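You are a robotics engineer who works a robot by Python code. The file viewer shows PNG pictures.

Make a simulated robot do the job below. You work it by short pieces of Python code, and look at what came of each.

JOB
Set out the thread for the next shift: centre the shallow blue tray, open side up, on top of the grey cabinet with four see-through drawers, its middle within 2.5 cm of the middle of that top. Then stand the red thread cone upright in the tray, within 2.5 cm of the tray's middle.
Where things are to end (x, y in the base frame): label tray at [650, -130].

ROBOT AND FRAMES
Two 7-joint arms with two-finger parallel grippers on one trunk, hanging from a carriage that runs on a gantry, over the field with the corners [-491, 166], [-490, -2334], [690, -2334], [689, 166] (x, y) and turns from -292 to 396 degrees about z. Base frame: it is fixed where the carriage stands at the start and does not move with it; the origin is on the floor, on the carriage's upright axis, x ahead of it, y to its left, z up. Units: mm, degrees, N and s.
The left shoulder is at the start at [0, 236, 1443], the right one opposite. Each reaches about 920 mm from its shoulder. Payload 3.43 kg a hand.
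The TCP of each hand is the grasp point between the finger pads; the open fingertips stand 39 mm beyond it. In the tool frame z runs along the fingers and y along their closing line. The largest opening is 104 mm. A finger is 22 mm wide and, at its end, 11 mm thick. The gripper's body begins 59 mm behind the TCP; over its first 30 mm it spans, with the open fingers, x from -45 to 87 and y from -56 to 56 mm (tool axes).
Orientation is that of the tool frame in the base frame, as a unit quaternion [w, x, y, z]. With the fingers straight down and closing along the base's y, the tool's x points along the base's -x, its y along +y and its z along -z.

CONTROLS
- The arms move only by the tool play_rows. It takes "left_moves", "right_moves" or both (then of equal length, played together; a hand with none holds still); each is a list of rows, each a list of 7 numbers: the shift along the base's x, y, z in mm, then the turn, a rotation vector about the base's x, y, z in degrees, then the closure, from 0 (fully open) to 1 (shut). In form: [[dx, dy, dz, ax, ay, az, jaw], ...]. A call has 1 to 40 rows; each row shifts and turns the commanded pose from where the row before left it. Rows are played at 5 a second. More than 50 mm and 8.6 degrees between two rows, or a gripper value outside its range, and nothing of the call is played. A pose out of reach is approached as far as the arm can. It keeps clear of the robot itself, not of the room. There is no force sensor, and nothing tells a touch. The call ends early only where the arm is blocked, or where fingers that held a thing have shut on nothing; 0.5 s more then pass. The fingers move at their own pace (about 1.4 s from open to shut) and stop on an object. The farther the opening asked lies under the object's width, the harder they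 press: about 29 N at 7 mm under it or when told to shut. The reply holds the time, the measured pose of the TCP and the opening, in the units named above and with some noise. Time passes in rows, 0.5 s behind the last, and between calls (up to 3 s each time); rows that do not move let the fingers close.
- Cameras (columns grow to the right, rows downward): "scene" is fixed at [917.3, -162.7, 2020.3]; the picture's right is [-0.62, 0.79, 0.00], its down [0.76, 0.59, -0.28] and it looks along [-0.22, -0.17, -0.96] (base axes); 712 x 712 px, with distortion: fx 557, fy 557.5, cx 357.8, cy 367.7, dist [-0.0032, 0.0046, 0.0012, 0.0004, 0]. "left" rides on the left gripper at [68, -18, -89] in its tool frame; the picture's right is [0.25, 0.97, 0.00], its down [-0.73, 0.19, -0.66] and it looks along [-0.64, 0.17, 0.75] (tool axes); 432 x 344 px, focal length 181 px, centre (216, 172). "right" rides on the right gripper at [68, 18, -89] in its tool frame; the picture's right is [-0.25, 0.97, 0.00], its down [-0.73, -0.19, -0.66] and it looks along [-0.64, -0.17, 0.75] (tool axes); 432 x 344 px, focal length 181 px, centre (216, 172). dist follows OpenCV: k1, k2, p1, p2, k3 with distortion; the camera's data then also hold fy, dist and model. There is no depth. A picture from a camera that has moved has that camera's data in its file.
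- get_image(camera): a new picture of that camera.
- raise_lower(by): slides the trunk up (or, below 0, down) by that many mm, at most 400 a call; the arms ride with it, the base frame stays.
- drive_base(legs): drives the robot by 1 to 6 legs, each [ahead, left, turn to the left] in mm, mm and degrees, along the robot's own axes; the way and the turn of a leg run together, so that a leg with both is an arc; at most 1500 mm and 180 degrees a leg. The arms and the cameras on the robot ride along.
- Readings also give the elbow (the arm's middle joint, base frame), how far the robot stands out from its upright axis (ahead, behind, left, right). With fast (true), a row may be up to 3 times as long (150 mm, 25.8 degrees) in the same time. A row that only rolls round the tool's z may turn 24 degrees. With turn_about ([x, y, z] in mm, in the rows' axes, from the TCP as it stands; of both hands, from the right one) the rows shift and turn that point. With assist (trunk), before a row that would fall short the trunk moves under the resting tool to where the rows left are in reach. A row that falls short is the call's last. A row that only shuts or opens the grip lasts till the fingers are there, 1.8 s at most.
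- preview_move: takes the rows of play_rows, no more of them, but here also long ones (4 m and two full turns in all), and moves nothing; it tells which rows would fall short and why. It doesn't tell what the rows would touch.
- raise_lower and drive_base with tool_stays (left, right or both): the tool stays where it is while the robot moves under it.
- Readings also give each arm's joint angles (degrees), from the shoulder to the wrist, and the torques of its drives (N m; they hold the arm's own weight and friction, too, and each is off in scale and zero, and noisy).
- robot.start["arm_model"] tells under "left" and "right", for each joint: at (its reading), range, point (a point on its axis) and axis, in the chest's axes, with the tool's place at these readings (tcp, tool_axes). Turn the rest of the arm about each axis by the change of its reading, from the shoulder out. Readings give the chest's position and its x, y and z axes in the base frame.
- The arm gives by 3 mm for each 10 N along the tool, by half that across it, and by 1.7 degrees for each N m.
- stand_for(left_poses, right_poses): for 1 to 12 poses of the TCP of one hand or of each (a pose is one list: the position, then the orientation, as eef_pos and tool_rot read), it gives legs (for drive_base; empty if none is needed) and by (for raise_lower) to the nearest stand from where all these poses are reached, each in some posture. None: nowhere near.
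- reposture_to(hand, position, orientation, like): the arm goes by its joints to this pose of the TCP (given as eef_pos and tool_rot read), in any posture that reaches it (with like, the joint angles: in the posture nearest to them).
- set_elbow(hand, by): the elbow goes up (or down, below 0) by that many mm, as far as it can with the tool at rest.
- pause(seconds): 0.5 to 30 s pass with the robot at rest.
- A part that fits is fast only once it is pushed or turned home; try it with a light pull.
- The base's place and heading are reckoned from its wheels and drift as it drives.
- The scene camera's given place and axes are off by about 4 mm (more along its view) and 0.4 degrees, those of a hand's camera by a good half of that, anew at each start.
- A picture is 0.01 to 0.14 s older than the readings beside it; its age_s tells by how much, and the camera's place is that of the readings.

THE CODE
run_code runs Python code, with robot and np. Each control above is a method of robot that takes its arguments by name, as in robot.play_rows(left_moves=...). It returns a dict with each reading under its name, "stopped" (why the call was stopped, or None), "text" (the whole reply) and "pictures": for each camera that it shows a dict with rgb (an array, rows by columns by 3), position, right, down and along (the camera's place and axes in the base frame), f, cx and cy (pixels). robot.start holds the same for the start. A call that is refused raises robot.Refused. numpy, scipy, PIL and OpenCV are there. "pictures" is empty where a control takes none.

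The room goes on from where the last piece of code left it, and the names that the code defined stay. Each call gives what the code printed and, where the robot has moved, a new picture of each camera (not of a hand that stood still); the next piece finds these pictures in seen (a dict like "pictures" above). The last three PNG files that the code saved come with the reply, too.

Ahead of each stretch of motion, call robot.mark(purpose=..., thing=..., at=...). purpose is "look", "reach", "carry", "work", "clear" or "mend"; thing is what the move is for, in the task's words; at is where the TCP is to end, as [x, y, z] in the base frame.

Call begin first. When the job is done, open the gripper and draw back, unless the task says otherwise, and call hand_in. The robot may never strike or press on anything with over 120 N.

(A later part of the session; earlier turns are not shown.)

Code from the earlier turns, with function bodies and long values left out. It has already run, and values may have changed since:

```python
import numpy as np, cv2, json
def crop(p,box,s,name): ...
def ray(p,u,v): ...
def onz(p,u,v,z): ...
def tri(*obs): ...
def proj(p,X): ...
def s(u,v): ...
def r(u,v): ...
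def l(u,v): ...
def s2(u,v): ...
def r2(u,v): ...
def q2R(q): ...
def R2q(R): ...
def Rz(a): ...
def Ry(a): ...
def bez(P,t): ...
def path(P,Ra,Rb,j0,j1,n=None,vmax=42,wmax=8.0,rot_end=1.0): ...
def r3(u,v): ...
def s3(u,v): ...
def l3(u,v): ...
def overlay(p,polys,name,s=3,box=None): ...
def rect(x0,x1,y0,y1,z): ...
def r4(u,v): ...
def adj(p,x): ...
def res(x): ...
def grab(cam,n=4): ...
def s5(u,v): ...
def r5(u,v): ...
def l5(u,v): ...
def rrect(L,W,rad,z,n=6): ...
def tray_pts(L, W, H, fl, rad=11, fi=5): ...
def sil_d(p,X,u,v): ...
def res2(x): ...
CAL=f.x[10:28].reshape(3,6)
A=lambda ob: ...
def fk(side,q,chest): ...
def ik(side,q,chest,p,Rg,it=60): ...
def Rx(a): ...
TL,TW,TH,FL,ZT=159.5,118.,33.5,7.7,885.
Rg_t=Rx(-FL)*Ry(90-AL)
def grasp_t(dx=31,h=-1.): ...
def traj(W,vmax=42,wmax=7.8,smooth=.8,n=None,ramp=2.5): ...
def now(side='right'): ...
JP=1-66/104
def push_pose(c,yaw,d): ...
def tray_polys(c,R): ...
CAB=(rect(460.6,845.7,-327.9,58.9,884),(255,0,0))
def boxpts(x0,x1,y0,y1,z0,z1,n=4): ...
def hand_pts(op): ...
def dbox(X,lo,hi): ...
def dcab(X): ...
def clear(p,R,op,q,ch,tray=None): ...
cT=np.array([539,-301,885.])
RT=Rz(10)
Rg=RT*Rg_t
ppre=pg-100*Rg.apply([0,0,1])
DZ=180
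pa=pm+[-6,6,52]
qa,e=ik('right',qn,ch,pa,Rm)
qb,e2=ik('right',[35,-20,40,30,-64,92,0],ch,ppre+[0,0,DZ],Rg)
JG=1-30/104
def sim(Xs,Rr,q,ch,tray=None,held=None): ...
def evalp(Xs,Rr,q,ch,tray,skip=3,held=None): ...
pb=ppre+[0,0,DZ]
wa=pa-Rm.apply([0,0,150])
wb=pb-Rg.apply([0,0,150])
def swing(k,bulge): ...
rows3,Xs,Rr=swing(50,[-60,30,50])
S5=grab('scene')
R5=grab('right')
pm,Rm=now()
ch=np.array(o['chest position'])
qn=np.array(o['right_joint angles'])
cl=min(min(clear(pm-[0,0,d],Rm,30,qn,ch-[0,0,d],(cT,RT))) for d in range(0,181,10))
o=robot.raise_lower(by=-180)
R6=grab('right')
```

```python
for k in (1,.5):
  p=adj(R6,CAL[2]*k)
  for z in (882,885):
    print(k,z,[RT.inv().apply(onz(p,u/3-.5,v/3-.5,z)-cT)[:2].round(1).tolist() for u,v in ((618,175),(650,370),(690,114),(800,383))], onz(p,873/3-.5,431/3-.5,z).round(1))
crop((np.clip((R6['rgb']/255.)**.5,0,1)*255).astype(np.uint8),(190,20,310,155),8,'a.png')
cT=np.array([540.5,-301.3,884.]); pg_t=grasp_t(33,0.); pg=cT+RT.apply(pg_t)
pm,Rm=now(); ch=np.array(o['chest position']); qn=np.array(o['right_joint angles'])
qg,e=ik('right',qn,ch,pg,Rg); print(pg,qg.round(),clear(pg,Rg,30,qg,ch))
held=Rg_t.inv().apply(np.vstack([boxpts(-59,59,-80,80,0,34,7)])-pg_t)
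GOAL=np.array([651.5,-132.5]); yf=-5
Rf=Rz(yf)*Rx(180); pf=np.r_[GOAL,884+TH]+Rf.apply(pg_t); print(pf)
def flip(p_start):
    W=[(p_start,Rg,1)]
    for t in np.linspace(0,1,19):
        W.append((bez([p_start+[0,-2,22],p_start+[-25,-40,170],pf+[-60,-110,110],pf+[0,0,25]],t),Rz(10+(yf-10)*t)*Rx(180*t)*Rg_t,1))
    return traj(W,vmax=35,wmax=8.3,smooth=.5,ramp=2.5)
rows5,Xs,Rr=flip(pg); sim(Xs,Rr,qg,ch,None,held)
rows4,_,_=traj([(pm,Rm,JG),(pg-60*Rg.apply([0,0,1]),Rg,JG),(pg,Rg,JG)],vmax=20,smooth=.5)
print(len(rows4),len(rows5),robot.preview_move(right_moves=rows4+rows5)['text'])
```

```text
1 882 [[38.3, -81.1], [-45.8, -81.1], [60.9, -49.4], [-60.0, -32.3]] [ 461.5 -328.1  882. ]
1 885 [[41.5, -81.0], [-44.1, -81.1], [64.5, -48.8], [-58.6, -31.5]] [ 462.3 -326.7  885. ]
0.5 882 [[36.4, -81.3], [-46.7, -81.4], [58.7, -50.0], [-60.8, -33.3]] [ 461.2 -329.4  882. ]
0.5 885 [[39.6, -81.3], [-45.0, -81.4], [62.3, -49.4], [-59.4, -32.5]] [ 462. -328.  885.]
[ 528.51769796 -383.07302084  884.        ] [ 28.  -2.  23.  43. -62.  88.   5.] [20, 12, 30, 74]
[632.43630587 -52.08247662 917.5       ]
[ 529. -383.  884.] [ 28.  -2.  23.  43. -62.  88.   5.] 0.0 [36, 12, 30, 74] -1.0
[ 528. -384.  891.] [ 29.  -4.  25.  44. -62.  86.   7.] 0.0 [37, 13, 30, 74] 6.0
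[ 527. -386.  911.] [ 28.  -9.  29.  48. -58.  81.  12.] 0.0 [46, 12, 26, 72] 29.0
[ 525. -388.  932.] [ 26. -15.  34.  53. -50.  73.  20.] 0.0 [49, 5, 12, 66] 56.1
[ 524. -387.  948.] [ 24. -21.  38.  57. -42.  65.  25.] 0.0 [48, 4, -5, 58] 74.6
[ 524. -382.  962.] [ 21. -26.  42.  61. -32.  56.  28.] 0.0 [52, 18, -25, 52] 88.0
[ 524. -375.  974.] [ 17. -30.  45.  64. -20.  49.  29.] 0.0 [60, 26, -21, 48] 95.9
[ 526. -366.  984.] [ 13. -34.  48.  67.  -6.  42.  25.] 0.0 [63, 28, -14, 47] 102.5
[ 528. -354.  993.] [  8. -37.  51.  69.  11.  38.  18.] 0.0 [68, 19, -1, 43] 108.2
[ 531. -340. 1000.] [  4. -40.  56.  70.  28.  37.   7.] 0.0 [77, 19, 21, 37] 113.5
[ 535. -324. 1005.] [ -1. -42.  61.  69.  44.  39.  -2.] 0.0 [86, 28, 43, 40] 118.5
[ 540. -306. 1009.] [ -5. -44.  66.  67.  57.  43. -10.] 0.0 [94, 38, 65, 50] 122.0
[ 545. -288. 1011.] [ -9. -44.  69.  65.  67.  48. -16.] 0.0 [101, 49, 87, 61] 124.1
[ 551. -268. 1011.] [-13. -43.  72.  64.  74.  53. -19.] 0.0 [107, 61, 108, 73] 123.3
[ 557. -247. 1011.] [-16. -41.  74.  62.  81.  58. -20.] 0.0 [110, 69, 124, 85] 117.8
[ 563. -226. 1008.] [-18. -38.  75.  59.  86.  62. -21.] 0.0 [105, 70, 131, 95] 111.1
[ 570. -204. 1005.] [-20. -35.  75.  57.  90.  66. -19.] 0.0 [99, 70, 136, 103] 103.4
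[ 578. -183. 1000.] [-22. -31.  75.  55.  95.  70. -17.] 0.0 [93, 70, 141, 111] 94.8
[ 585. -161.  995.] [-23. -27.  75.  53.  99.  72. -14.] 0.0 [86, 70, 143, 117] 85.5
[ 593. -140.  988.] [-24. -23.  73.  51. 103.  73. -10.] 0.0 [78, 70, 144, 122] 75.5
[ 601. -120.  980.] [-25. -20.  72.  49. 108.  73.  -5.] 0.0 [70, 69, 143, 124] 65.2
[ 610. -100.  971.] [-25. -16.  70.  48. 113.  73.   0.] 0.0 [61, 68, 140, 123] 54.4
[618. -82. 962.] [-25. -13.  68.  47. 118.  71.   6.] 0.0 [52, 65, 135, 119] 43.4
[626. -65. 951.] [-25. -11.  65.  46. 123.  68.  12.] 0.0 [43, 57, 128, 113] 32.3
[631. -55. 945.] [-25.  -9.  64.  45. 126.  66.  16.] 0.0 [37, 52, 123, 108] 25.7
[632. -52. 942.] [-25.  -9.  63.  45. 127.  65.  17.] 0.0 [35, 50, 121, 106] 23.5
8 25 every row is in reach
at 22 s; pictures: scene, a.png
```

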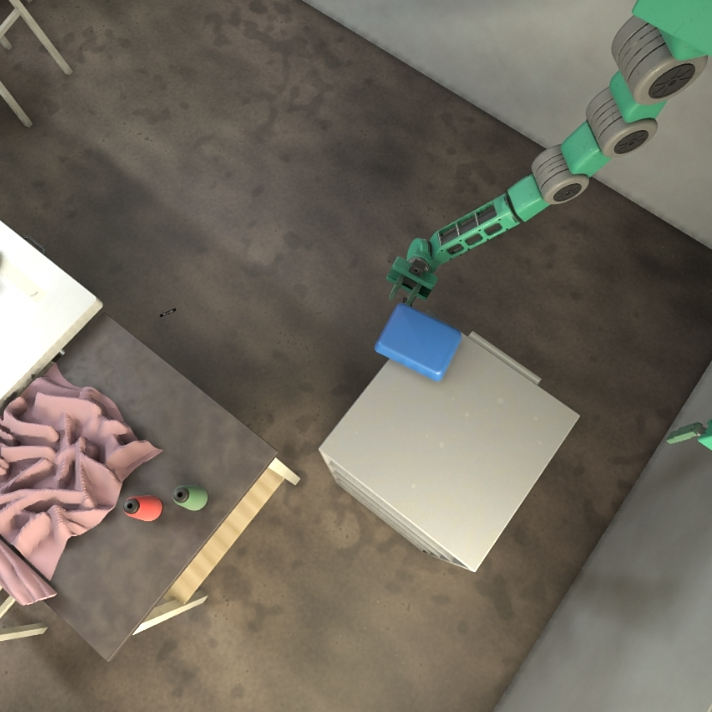

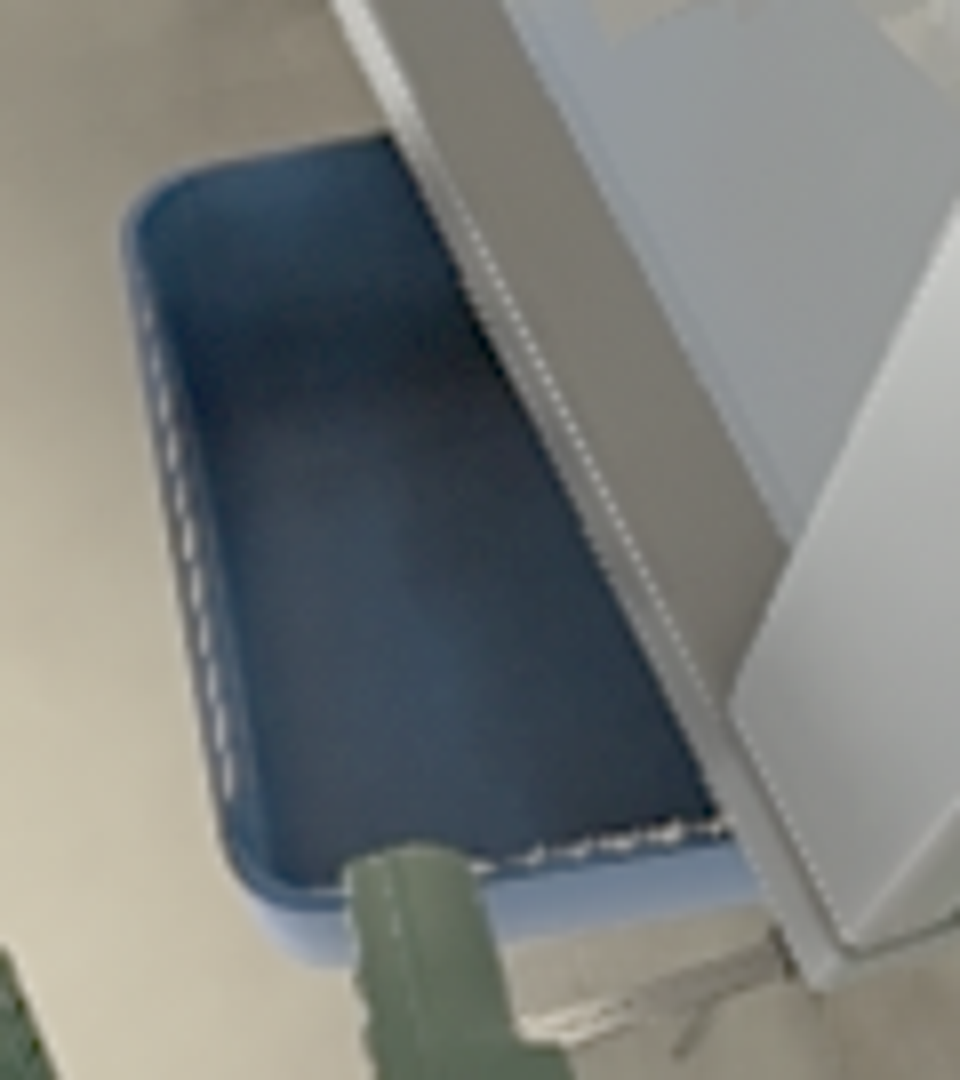

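```python
cT=np.array([540.5,-302.,884.]); pg_t=grasp_t(35,1.); pg=cT+RT.apply(pg_t)
JG2=1-22/104
rows4,_,_=traj([(pm,Rm,JG),(pg-60*Rg.apply([0,0,1]),Rg,JG2),(pg,Rg,JG2)],vmax=22,smooth=.5)
robot.mark(purpose='mend',thing='shallow blue tray',at=pg.round().tolist())
o=robot.play_rows(right_moves=rows4); print(o['text'],pg)
R7=grab('right')
p=adj(R7,CAL[2]); p['rgb']=(np.clip((p['rgb']/255.)**.55,0,1)*255).astype(np.uint8)
overlay(p,tray_polys(cT,RT)+[CAB],'a.png')
```

```text
clock: 24.1
left_eef_pos: [428.7, 259.6, 1004.8]
left_tool_rot: [0.0, 0.0, 1.0, 0.0]
left_opening: 104.0
left_joint angles: [3.2, -30.7, 92.3, 56.0, 107.5, 162.1, 104.3]
left_joint torques: [-0.15, 9.47, 18.74, 10.59, -0.48, -0.04, 0.08]
left_elbow: [75.4, 239.2, 1075.8]
right_eef_pos: [531.0, -384.1, 884.9]
right_tool_rot: [0.884, -0.099, 0.453, 0.048]
right_opening: 22.9
right_joint angles: [28.4, -1.8, 22.9, 42.8, -62.0, 87.6, 5.6]
right_joint torques: [-0.48, 11.52, 14.02, 9.58, 0.8, 0.78, -0.11]
right_elbow: [77.9, -277.7, 962.4]
right joints allow a turn about the tool's z of: [180.0, -180.0]
trunk travel left (down, up): [-272.0, 368.0]
robot x, y, heading: [-0.7, 0.4, -0.0]
stands out: [560.0, 157.0, 326.0, 490.0]
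chest position: [0.3, 0.5, 1261.5]
chest axes: [[1.0, 0.0, 0.0], [0.0, 1.0, 0.0], [0.0, 0.0, 1.0]] [ 530.46383531 -383.29257326  885.        ]
at 24 s; pictures: scene, right, a.png
```

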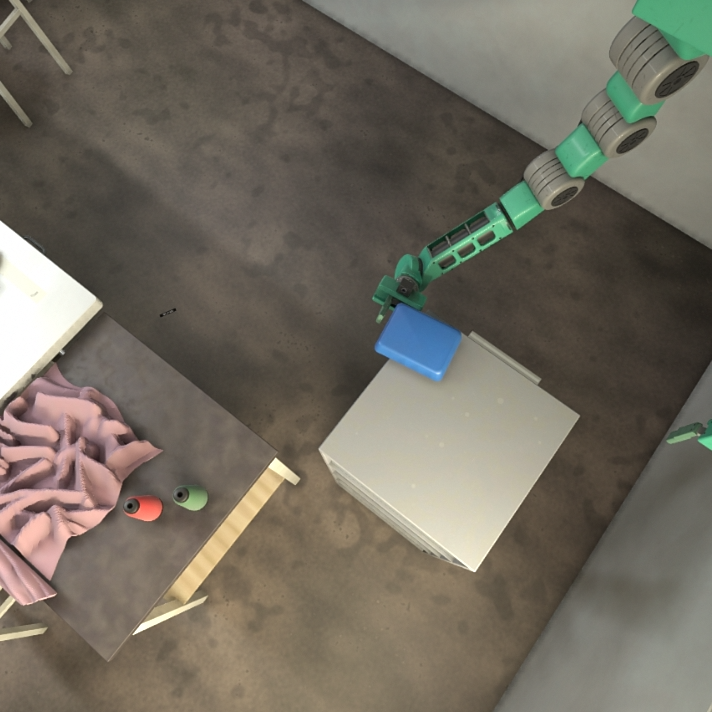

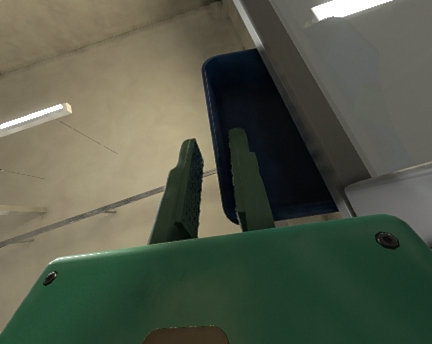

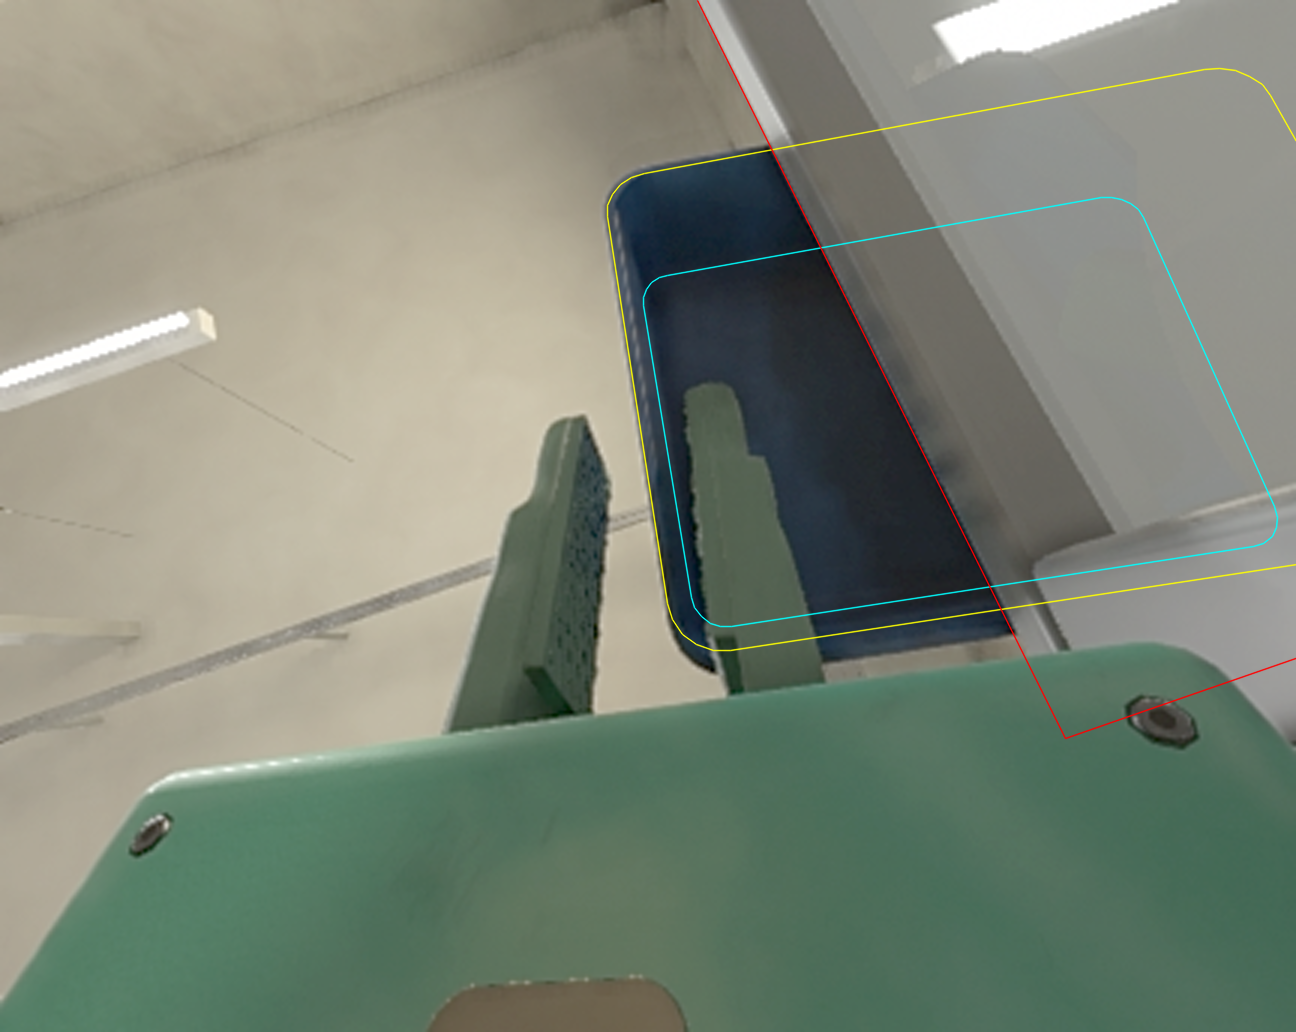

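```python
o=robot.play_rows(right_moves=[[0,0,0,0,0,0,1]]); print(o['text'])
R8=grab('right');S8=grab('scene')
p=adj(R8,CAL[2]); p['rgb']=(np.clip((p['rgb']/255.)**.55,0,1)*255).astype(np.uint8)
overlay(p,tray_polys(cT,RT)+[CAB],'a.png')
overlay(adj(S8,CAL[0]),tray_polys(cT,RT)+[CAB],'b.png',s=5,box=(320,220,520,420))
```

```text
clock: 25.2
left_eef_pos: [428.7, 259.6, 1004.7]
left_tool_rot: [0.0, 0.0, 1.0, 0.0]
left_opening: 104.0
left_joint angles: [3.2, -30.7, 92.3, 56.0, 107.5, 162.1, 104.3]
left_joint torques: [-0.36, 9.54, 18.61, 10.78, -0.53, -0.07, 0.07]
left_elbow: [75.4, 239.2, 1075.8]
right_eef_pos: [530.5, -383.0, 885.6]
right_tool_rot: [0.884, -0.1, 0.454, 0.048]
right_opening: 2.7
right_joint angles: [28.4, -1.7, 22.8, 42.7, -62.1, 87.7, 5.4]
right_joint torques: [-0.79, 12.19, 12.78, 9.31, 0.81, 0.88, -0.17]
right_elbow: [77.9, -277.7, 962.4]
right joints allow a turn about the tool's z of: [180.0, -180.0]
trunk travel left (down, up): [-272.0, 368.0]
robot x, y, heading: [-0.7, 0.4, -0.0]
stands out: [555.0, 157.0, 326.0, 490.0]
chest position: [0.3, 0.5, 1261.5]
chest axes: [[1.0, 0.0, 0.0], [0.0, 1.0, 0.0], [0.0, 0.0, 1.0]]
at 25 s; pictures: scene, right, a.png, b.png
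```

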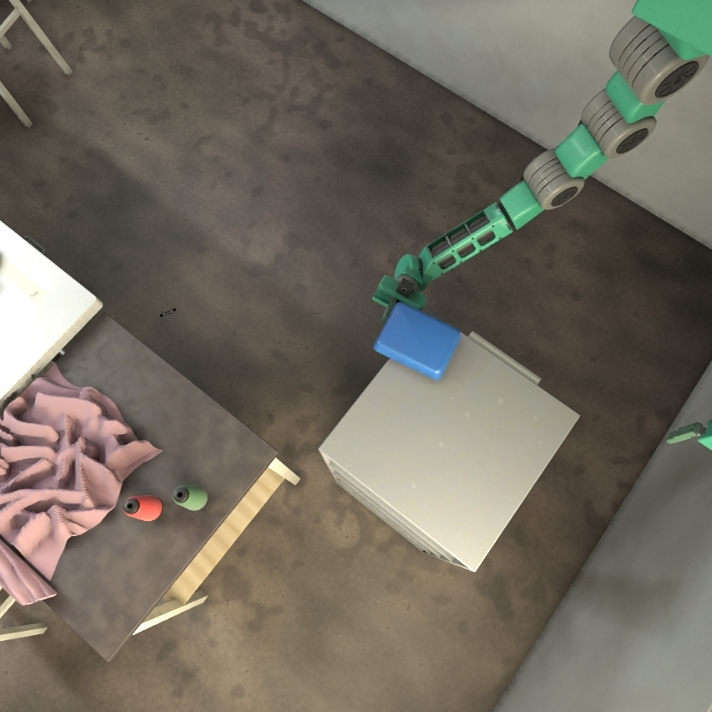

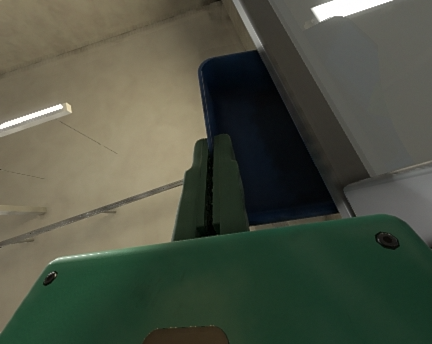

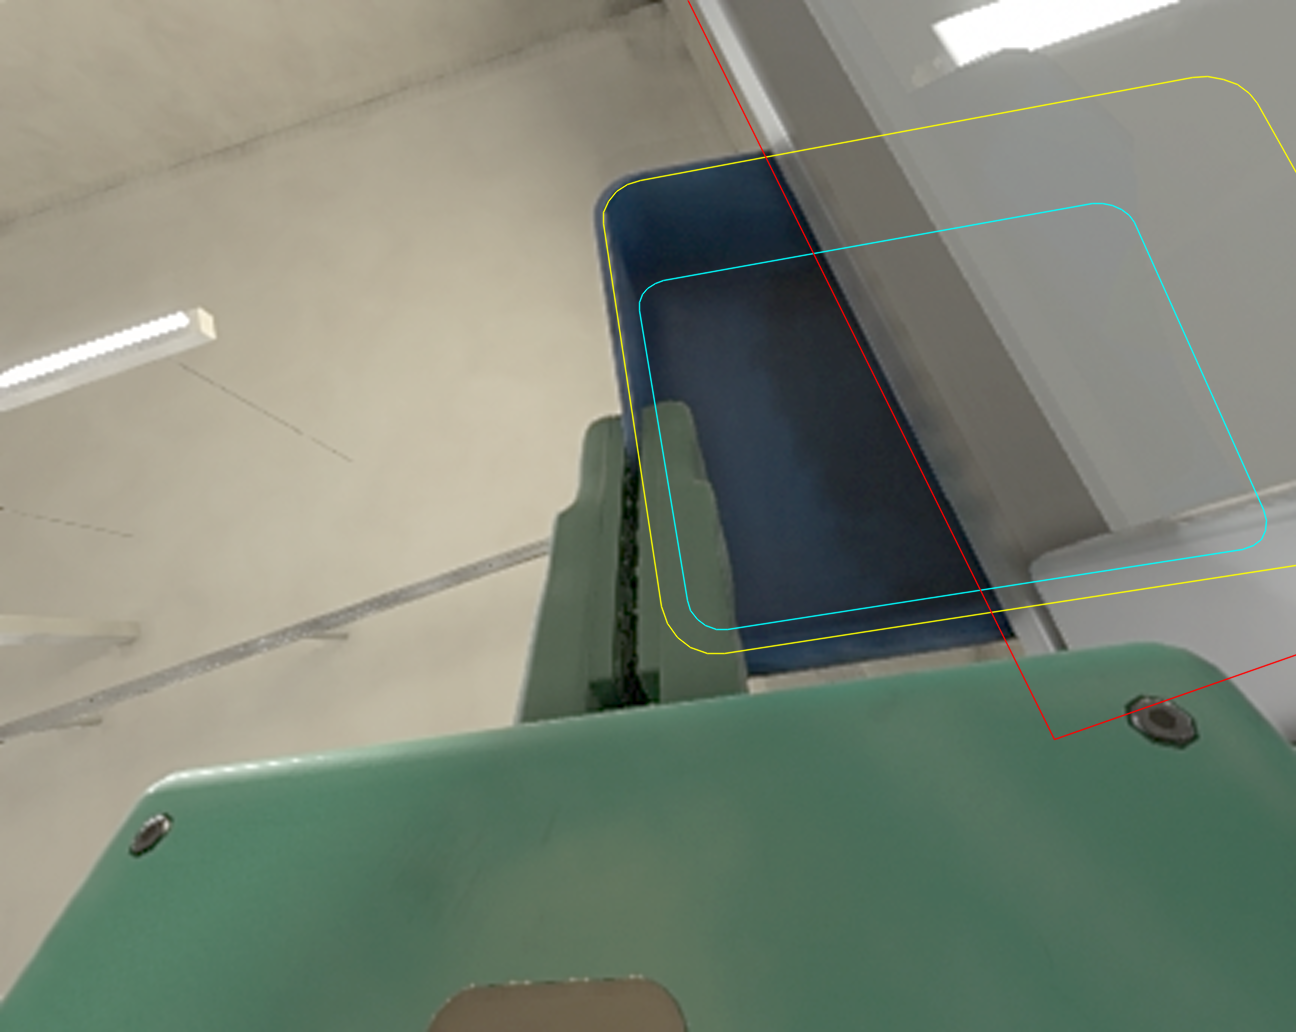

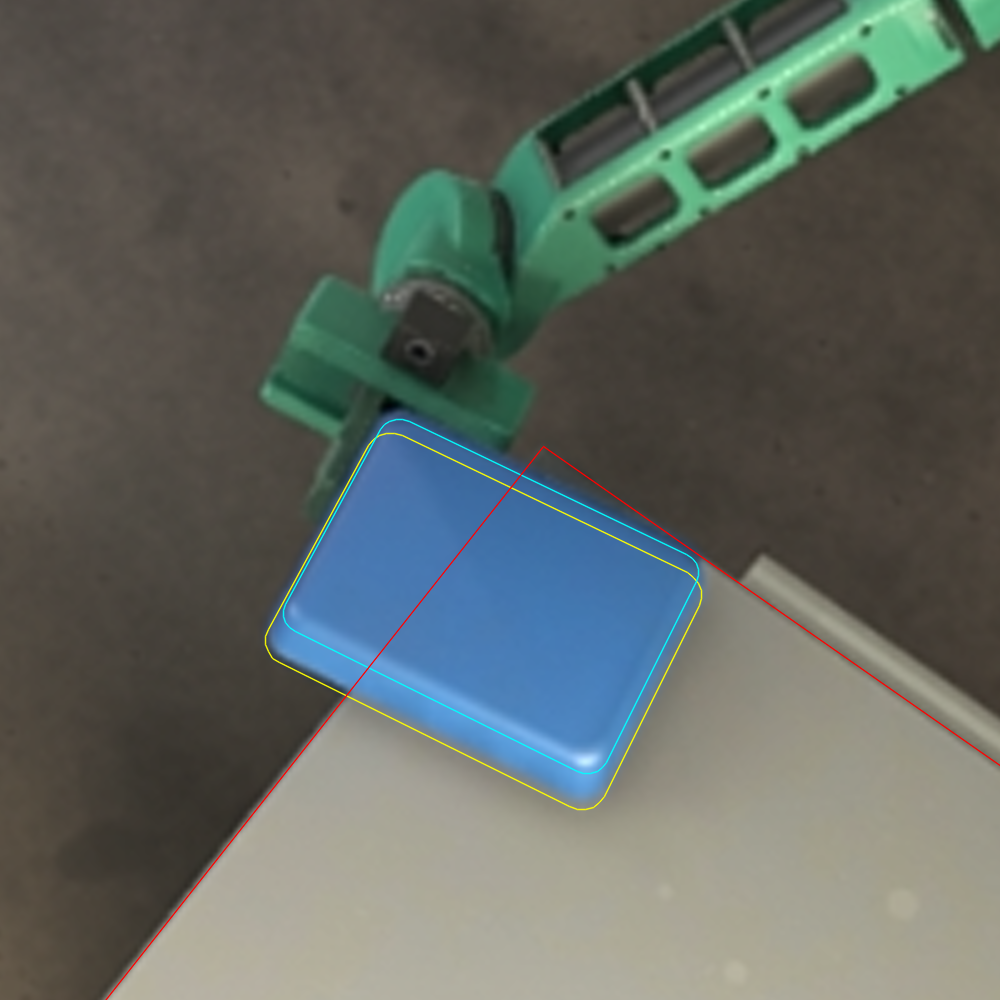

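```python
pm,Rm=now(); ch=np.array(o['chest position']); qn=np.array(o['right_joint angles'])
def flip(c1,c2,l0):
    W=[(pm,Rg,1)]
    for t in np.linspace(0,1,19):
        W.append((bez([pm+l0,pm+c1,pf+c2,pf+[0,0,25]],t),Rz(10+(yf-10)*t)*Rx(180*t)*Rg_t,1))
    return traj(W,vmax=35,wmax=8.3,smooth=.6,ramp=2.5)
for c1_,c2_,l0 in (([-50,-110,200],[-70,-150,110],[-5,-10,40]),([-70,-90,200],[-70,-140,110],[-10,-10,45]),([-40,-130,190],[-60,-160,100],[-5,-12,45])):
    rows5,Xs,Rr=flip(c1_,c2_,l0); print(len(rows5),*evalp(Xs,Rr,qn,ch,None,skip=4))
rows5,Xs,Rr=flip([-50,-110,200],[-70,-150,110],[-5,-10,40]); sim(Xs,Rr,qn,ch,None,held)
print(robot.preview_move(right_moves=rows5)['text'])
```

```text
26 -3 19.9 0.0 127.0 30.0 [-25. -11.  69.  39. 127.  63.  19.]
26 2 19.8 0.0 127.0 31.0 [-25. -10.  68.  41. 127.  64.  18.]
26 3 19.7 0.0 127.0 29.0 [-25. -11.  70.  38. 127.  63.  19.]
[ 530. -383.  886.] [ 28.  -2.  23.  43. -62.  87.   6.] 0.0 [36, 12, 30, 72] 0.6
[ 530. -385.  892.] [ 29.  -3.  24.  44. -62.  86.   7.] 0.0 [38, 14, 31, 74] 7.1
[ 527. -390.  911.] [ 29.  -7.  28.  48. -61.  83.  11.] 0.0 [50, 19, 35, 79] 27.0
[ 522. -401.  941.] [ 29. -14.  33.  53. -57.  76.  20.] 0.0 [67, 23, 34, 82] 62.4
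[ 517. -409.  960.] [ 29. -19.  38.  57. -50.  68.  28.] 0.0 [75, 28, 26, 80] 89.5
[ 515. -412.  975.] [ 27. -25.  42.  61. -43.  60.  33.] 0.0 [83, 40, 14, 76] 111.1
[ 513. -412.  988.] [ 25. -29.  45.  65. -34.  52.  37.] 0.0 [91, 56, -3, 70] 126.5
[ 513. -408.  999.] [ 22. -34.  48.  68. -24.  44.  39.] 0.0 [99, 65, 6, 65] 133.8
[ 514. -401. 1008.] [ 18. -37.  51.  71. -10.  37.  36.] 0.0 [102, 66, 7, 63] 138.4
[ 516. -390. 1016.] [ 14. -41.  54.  74.   7.  32.  28.] 0.0 [101, 59, 26, 66] 140.6
[ 519. -378. 1021.] [ 10. -44.  59.  74.  27.  30.  15.] 0.0 [102, 48, 46, 70] 141.1
[ 523. -362. 1024.] [  5. -48.  65.  72.  45.  32.   3.] 0.0 [106, 52, 67, 70] 140.6
[ 528. -345. 1026.] [  1. -51.  72.  69.  59.  36.  -6.] 0.0 [112, 60, 87, 75] 139.9
[ 533. -326. 1026.] [ -3. -52.  77.  66.  70.  41. -13.] 0.0 [118, 68, 107, 83] 139.4
[ 539. -305. 1025.] [ -7. -52.  80.  64.  78.  47. -17.] 0.0 [122, 77, 125, 93] 135.8
[ 546. -283. 1022.] [-11. -50.  83.  61.  84.  52. -19.] 0.0 [120, 81, 137, 102] 128.2
[ 554. -259. 1018.] [-14. -47.  84.  59.  89.  57. -19.] 0.0 [114, 80, 142, 110] 119.7
[ 562. -235. 1013.] [-17. -43.  84.  56.  93.  62. -18.] 0.0 [106, 78, 145, 116] 110.3
[ 570. -211. 1006.] [-19. -39.  84.  53.  97.  65. -16.] 0.0 [98, 77, 147, 121] 100.1
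[ 579. -186.  999.] [-21. -35.  83.  50. 101.  68. -12.] 0.0 [90, 75, 148, 124] 89.3
[ 588. -162.  991.] [-22. -30.  82.  48. 105.  70.  -9.] 0.0 [81, 73, 147, 127] 78.2
[ 597. -137.  982.] [-23. -26.  80.  45. 110.  70.  -4.] 0.0 [72, 71, 145, 127] 66.7
[ 606. -113.  972.] [-24. -21.  78.  43. 114.  70.   2.] 0.0 [62, 69, 141, 125] 55.2
[616. -91. 962.] [-25. -17.  75.  41. 118.  68.   7.] 0.0 [52, 65, 135, 122] 43.7
[625. -69. 951.] [-25. -13.  72.  40. 123.  66.  14.] 0.0 [43, 57, 128, 115] 32.3
[631. -56. 945.] [-25. -11.  70.  39. 126.  64.  17.] 0.0 [37, 52, 123, 110] 25.7
[632. -52. 942.] [-25. -11.  69.  39. 127.  63.  19.] 0.0 [35, 50, 121, 108] 23.5
every row is in reach
at 25 s; pictures: scene
```

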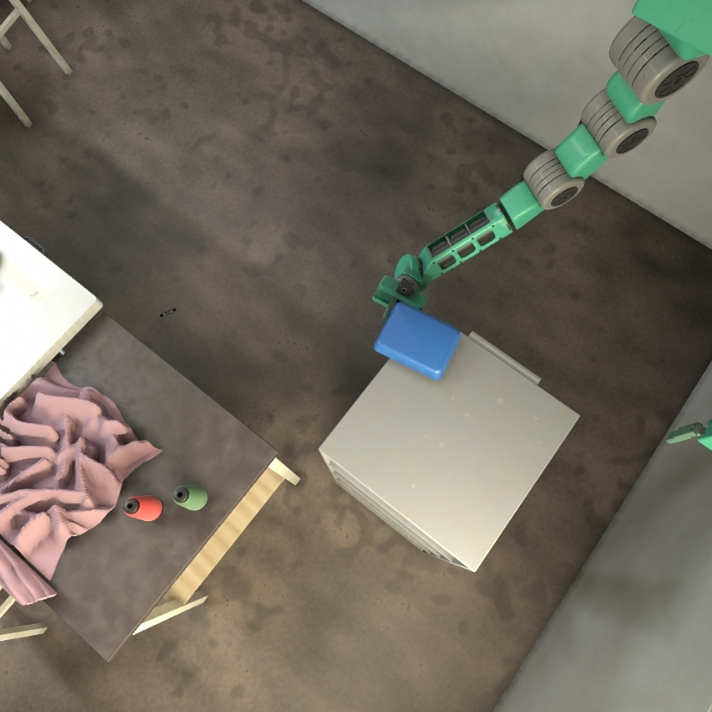

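```python
def flip(c1,c2,l0,ky):
    W=[(pm,Rg,1)]
    for t in np.linspace(0,1,19):
        W.append((bez([pm+l0,pm+c1,pf+c2,pf+[0,0,28]],t),Rz(10+(yf-10)*t-ky*np.sin(np.pi*t)**2)*Rx(180*t)*Rg_t,1))
    return traj(W,vmax=35,wmax=8.3,smooth=.6,ramp=2.5)
for a in (([-40,-80,205],[-50,-130,120],[-10,-18,80],10),([-30,-70,215],[-40,-120,120],[-10,-18,90],15),([-20,-60,215],[-30,-120,115],[-8,-16,100],15)):
    rows5,Xs,Rr=flip(*a); print(len(rows5),*evalp(Xs,Rr,qn,ch,None,skip=4))
rows5,Xs,Rr=flip([-20,-60,215],[-30,-120,115],[-8,-16,100],15); sim(Xs,Rr,qn,ch,None,held)
print(robot.preview_move(right_moves=rows5)['text'])
```

```text
27 3 20.2 0.0 127.0 36.0 [-25.  -7.  58.  50. 127.  67.  15.]
27 7 21.0 0.0 127.0 36.0 [-25.  -6.  54.  54. 127.  68.  14.]
28 9 20.5 0.0 127.0 37.0 [-25.  -5.  54.  54. 127.  68.  14.]
[ 530. -383.  886.] [ 28.  -2.  23.  43. -62.  87.   6.] 0.0 [36, 12, 30, 72] 0.6
[ 530. -384.  892.] [ 29.  -3.  24.  44. -62.  86.   7.] 0.0 [38, 13, 31, 74] 7.2
[ 528. -387.  912.] [ 29.  -7.  28.  48. -62.  83.  10.] 0.0 [48, 16, 34, 77] 27.1
[ 526. -393.  945.] [ 30. -12.  32.  53. -62.  79.  16.] 0.0 [64, 22, 39, 83] 60.4
[ 523. -398.  978.] [ 30. -16.  37.  58. -61.  74.  23.] 0.0 [83, 35, 42, 86] 95.0
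[ 522. -402. 1001.] [ 29. -22.  41.  62. -54.  65.  29.] 0.0 [98, 47, 31, 79] 124.6
[ 522. -402. 1013.] [ 26. -26.  44.  65. -45.  57.  33.] 0.0 [105, 57, 16, 68] 141.0
[ 523. -400. 1022.] [ 23. -30.  46.  68. -33.  48.  33.] 0.0 [112, 67, 9, 57] 151.7
[ 525. -394. 1030.] [ 19. -33.  48.  71. -18.  41.  27.] 0.0 [118, 70, 15, 50] 157.8
[ 528. -386. 1036.] [ 14. -35.  50.  73.   1.  37.  16.] 0.0 [117, 65, 24, 48] 161.6
[ 532. -376. 1041.] [  9. -36.  53.  73.  22.  37.   1.] 0.0 [117, 54, 40, 48] 161.9
[ 536. -363. 1044.] [  4. -38.  57.  71.  38.  41. -12.] 0.0 [119, 52, 56, 45] 161.2
[ 541. -349. 1046.] [ -1. -37.  61.  68.  50.  48. -22.] 0.0 [124, 57, 72, 47] 160.2
[ 546. -333. 1046.] [ -6. -36.  63.  66.  58.  55. -28.] 0.0 [128, 65, 89, 55] 159.4
[ 552. -315. 1045.] [ -9. -33.  64.  64.  63.  62. -31.] 0.0 [131, 73, 106, 63] 158.3
[ 559. -296. 1042.] [-13. -30.  65.  62.  67.  69. -32.] 0.0 [134, 82, 123, 71] 155.9
[ 565. -276. 1039.] [-16. -26.  65.  60.  71.  74. -32.] 0.0 [136, 91, 140, 82] 149.8
[ 572. -254. 1034.] [-18. -23.  65.  58.  75.  79. -30.] 0.0 [133, 93, 149, 92] 140.4
[ 579. -233. 1028.] [-20. -20.  65.  56.  79.  81. -28.] 0.0 [124, 90, 152, 102] 130.1
[ 586. -210. 1022.] [-22. -18.  64.  55.  83.  83. -24.] 0.0 [115, 87, 154, 111] 119.1
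[ 593. -188. 1014.] [-23. -16.  64.  55.  88.  83. -20.] 0.0 [106, 84, 155, 117] 107.6
[ 600. -166. 1006.] [-24. -14.  63.  55.  94.  83. -16.] 0.0 [96, 82, 155, 122] 95.8
[ 606. -145.  997.] [-24. -12.  62.  54. 100.  81. -12.] 0.0 [87, 79, 153, 125] 83.8
[ 613. -124.  987.] [-25. -11.  61.  54. 105.  79.  -7.] 0.0 [76, 76, 150, 125] 71.6
[ 619. -103.  977.] [-25.  -9.  59.  54. 111.  77.  -2.] 0.0 [66, 73, 145, 124] 59.5
[624. -84. 966.] [-25.  -8.  58.  54. 117.  74.   3.] 0.0 [56, 69, 139, 120] 47.4
[629. -66. 955.] [-25.  -7.  56.  54. 123.  71.   9.] 0.0 [46, 60, 131, 114] 35.6
[632. -55. 948.] [-25.  -6.  55.  54. 126.  69.  13.] 0.0 [40, 55, 126, 109] 28.8
[632. -52. 946.] [-25.  -5.  54.  54. 127.  68.  14.] 0.0 [38, 53, 124, 108] 26.5
every row is in reach
at 25 s; pictures: scene
```

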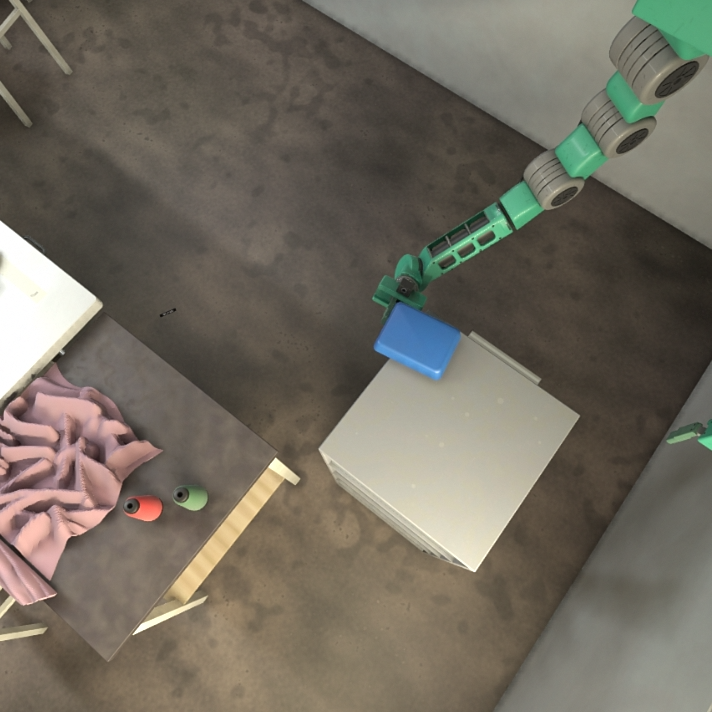

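```python
rows5,Xs,Rr=flip([-25,-65,228],[-30,-120,115],[-14,-28,125],12)
ev=evalp(Xs,Rr,qn,ch,None,skip=4); pv=robot.preview_move(right_moves=rows5)['text']; print(len(rows5),*ev,pv)
assert ev[0]>=22 and 'every row' in pv
robot.mark(purpose='carry',thing='shallow blue tray',at=pf.round().tolist())
o=robot.play_rows(right_moves=rows5); print(o['text'])
R9=grab('right');S9=grab('scene');L9=grab('left')
pm,Rm=now(); Rtr=Rm*Rg_t.inv(); ctr=pm-Rtr.apply(pg_t); print(ctr,Rtr.as_euler('xyz',degrees=True))
overlay(adj(R9,CAL[2]),tray_polys(ctr,Rtr)+[CAB],'a.png')
overlay(adj(S9,CAL[0]),tray_polys(ctr,Rtr)+[CAB],'b.png',s=4,box=(310,290,600,580))
overlay(adj(L9,CAL[1]),tray_polys(ctr,Rtr),'c.png')
```

```text
28 25 22.0 0.0 127.0 32.0 [-25.  -7.  57.  51. 127.  67.  15.] every row is in reach
clock: 31.3
left_eef_pos: [428.6, 259.5, 1004.6]
left_tool_rot: [0.0, 0.0, 1.0, 0.0]
left_opening: 104.0
left_joint angles: [3.2, -30.7, 92.2, 56.1, 107.5, 162.1, 104.3]
left_joint torques: [-0.24, 9.55, 18.92, 10.32, -0.49, -0.04, 0.03]
left_elbow: [75.4, 239.2, 1075.8]
right_eef_pos: [631.2, -51.4, 946.4]
right_tool_rot: [0.079, 0.887, -0.008, 0.455]
right_opening: 2.7
right_joint angles: [-25.2, -5.2, 54.1, 53.7, 127.1, 68.6, 13.7]
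right_joint torques: [-0.23, 15.85, 19.54, 11.7, -0.79, -1.07, -0.23]
right_elbow: [122.6, -179.3, 1022.4]
right joints allow a turn about the tool's z of: [160.0, -200.0]
trunk travel left (down, up): [-272.0, 368.0]
robot x, y, heading: [-0.7, 0.4, -0.0]
stands out: [656.0, 157.0, 326.0, 330.0]
chest position: [0.2, 0.5, 1261.5]
chest axes: [[1.0, 0.0, -0.0001], [0.0, 1.0, 0.0], [0.0001, 0.0, 1.0]]
[ 648.24731212 -131.51874701  947.16327951] [-179.93462347    0.35175705   -5.02917937]
at 31 s; pictures: scene, right, a.png, b.png, c.png
```

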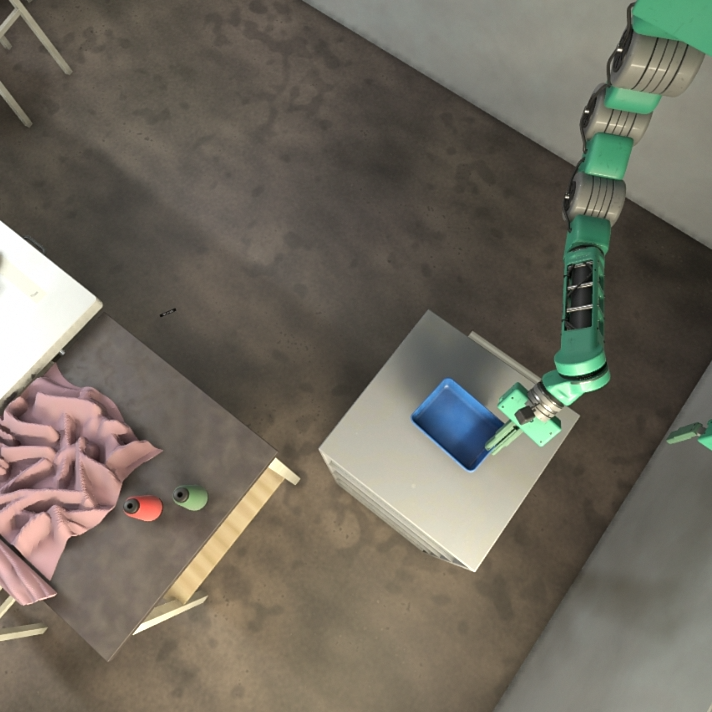

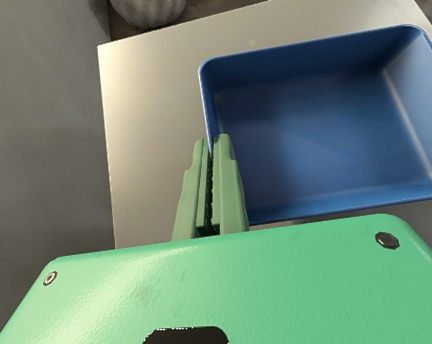

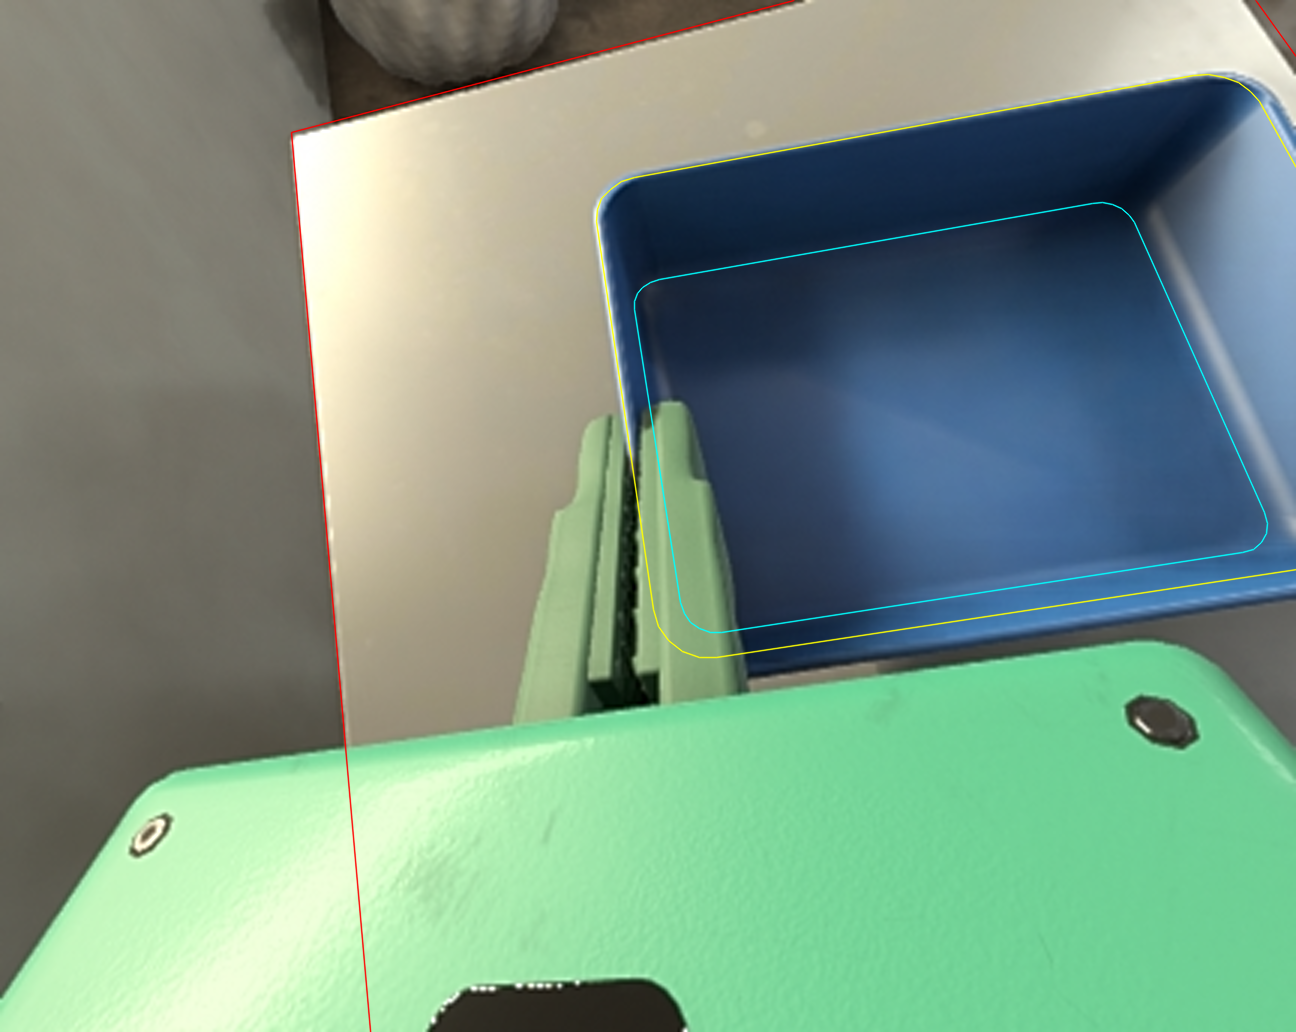

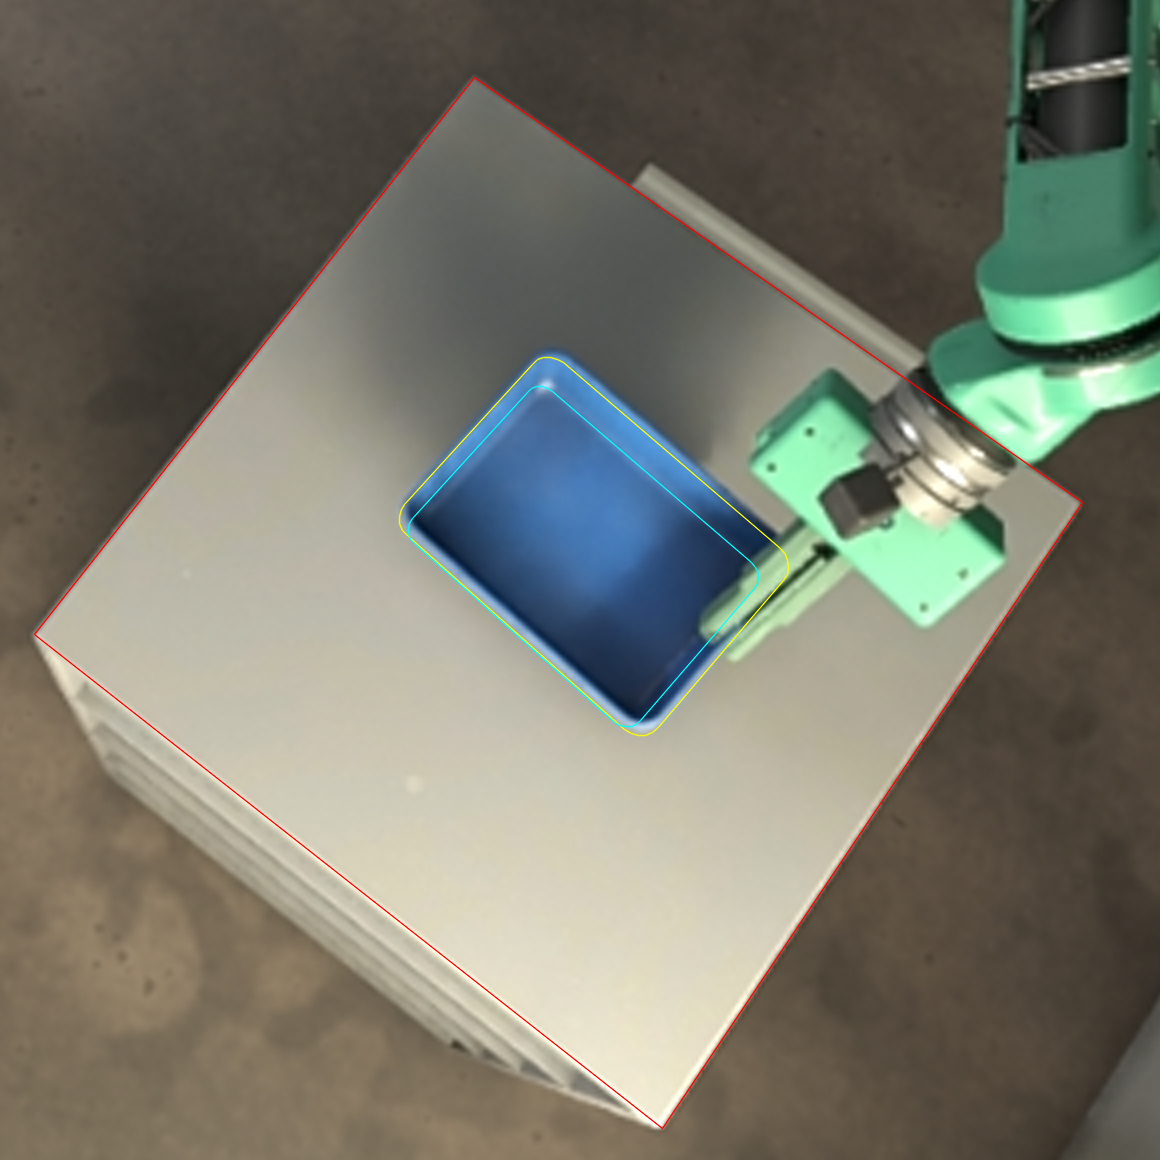

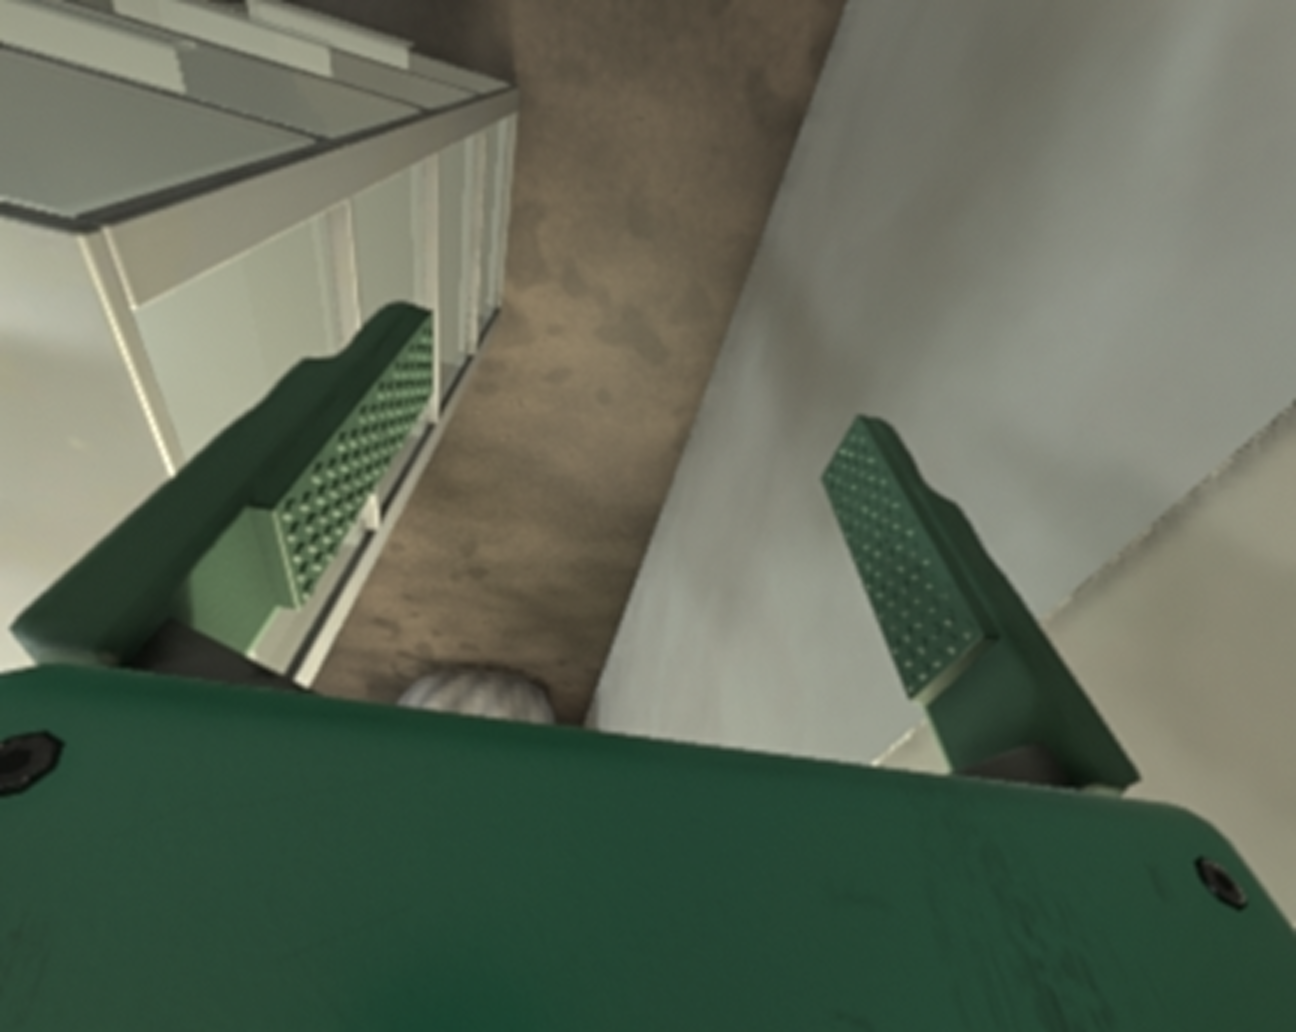

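```python
tgt=np.array([pm[0]+5.5,pm[1]-1,914.5])
rows,_,_=traj([(pm,Rm,1),(tgt+[0,0,10],Rm,1),(tgt,Rm,1)],vmax=13,smooth=.4)
robot.mark(purpose='carry',thing='shallow blue tray',at=tgt.round().tolist())
o=robot.play_rows(right_moves=rows); print(o['text'])
R10=grab('right');S10=grab('scene')
pm,Rm=now(); Rtr=Rm*Rg_t.inv(); ctr=pm-Rtr.apply(pg_t); print(ctr,Rtr.as_euler('xyz',degrees=True))
overlay(adj(R10,CAL[2]),tray_polys(ctr,Rtr)+[CAB],'a.png')
overlay(adj(S10,CAL[0]),tray_polys(ctr,Rtr)+[CAB],'b.png',s=4,box=(310,290,600,580))
```

```text
clock: 32.7
left_eef_pos: [428.6, 259.5, 1004.6]
left_tool_rot: [0.0, 0.0, 1.0, 0.0]
left_opening: 104.0
left_joint angles: [3.2, -30.7, 92.2, 56.1, 107.5, 162.1, 104.3]
left_joint torques: [-0.47, 9.74, 19.02, 10.13, -0.53, -0.05, 0.02]
left_elbow: [75.4, 239.2, 1075.8]
right_eef_pos: [638.0, -54.0, 913.3]
right_tool_rot: [0.079, 0.887, -0.008, 0.455]
right_opening: 2.7
right_joint angles: [-24.7, -3.4, 50.4, 51.5, 127.3, 64.2, 17.4]
right_joint torques: [-0.13, 16.43, 19.24, 12.17, -0.54, -1.06, -0.2]
right_elbow: [124.4, -179.1, 1017.4]
right joints allow a turn about the tool's z of: [160.0, -200.0]
trunk travel left (down, up): [-275.0, 365.0]
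robot x, y, heading: [-0.7, 0.4, -0.0]
stands out: [662.0, 157.0, 326.0, 330.0]
chest position: [0.2, 0.5, 1261.5]
chest axes: [[1.0, 0.0, -0.0001], [0.0, 1.0, 0.0], [0.0001, 0.0, 1.0]]
[ 655.04731212 -134.11874701  914.06327951] [-179.93462347    0.35175705   -5.02917937]
at 33 s; pictures: scene, right, a.png, b.png
```

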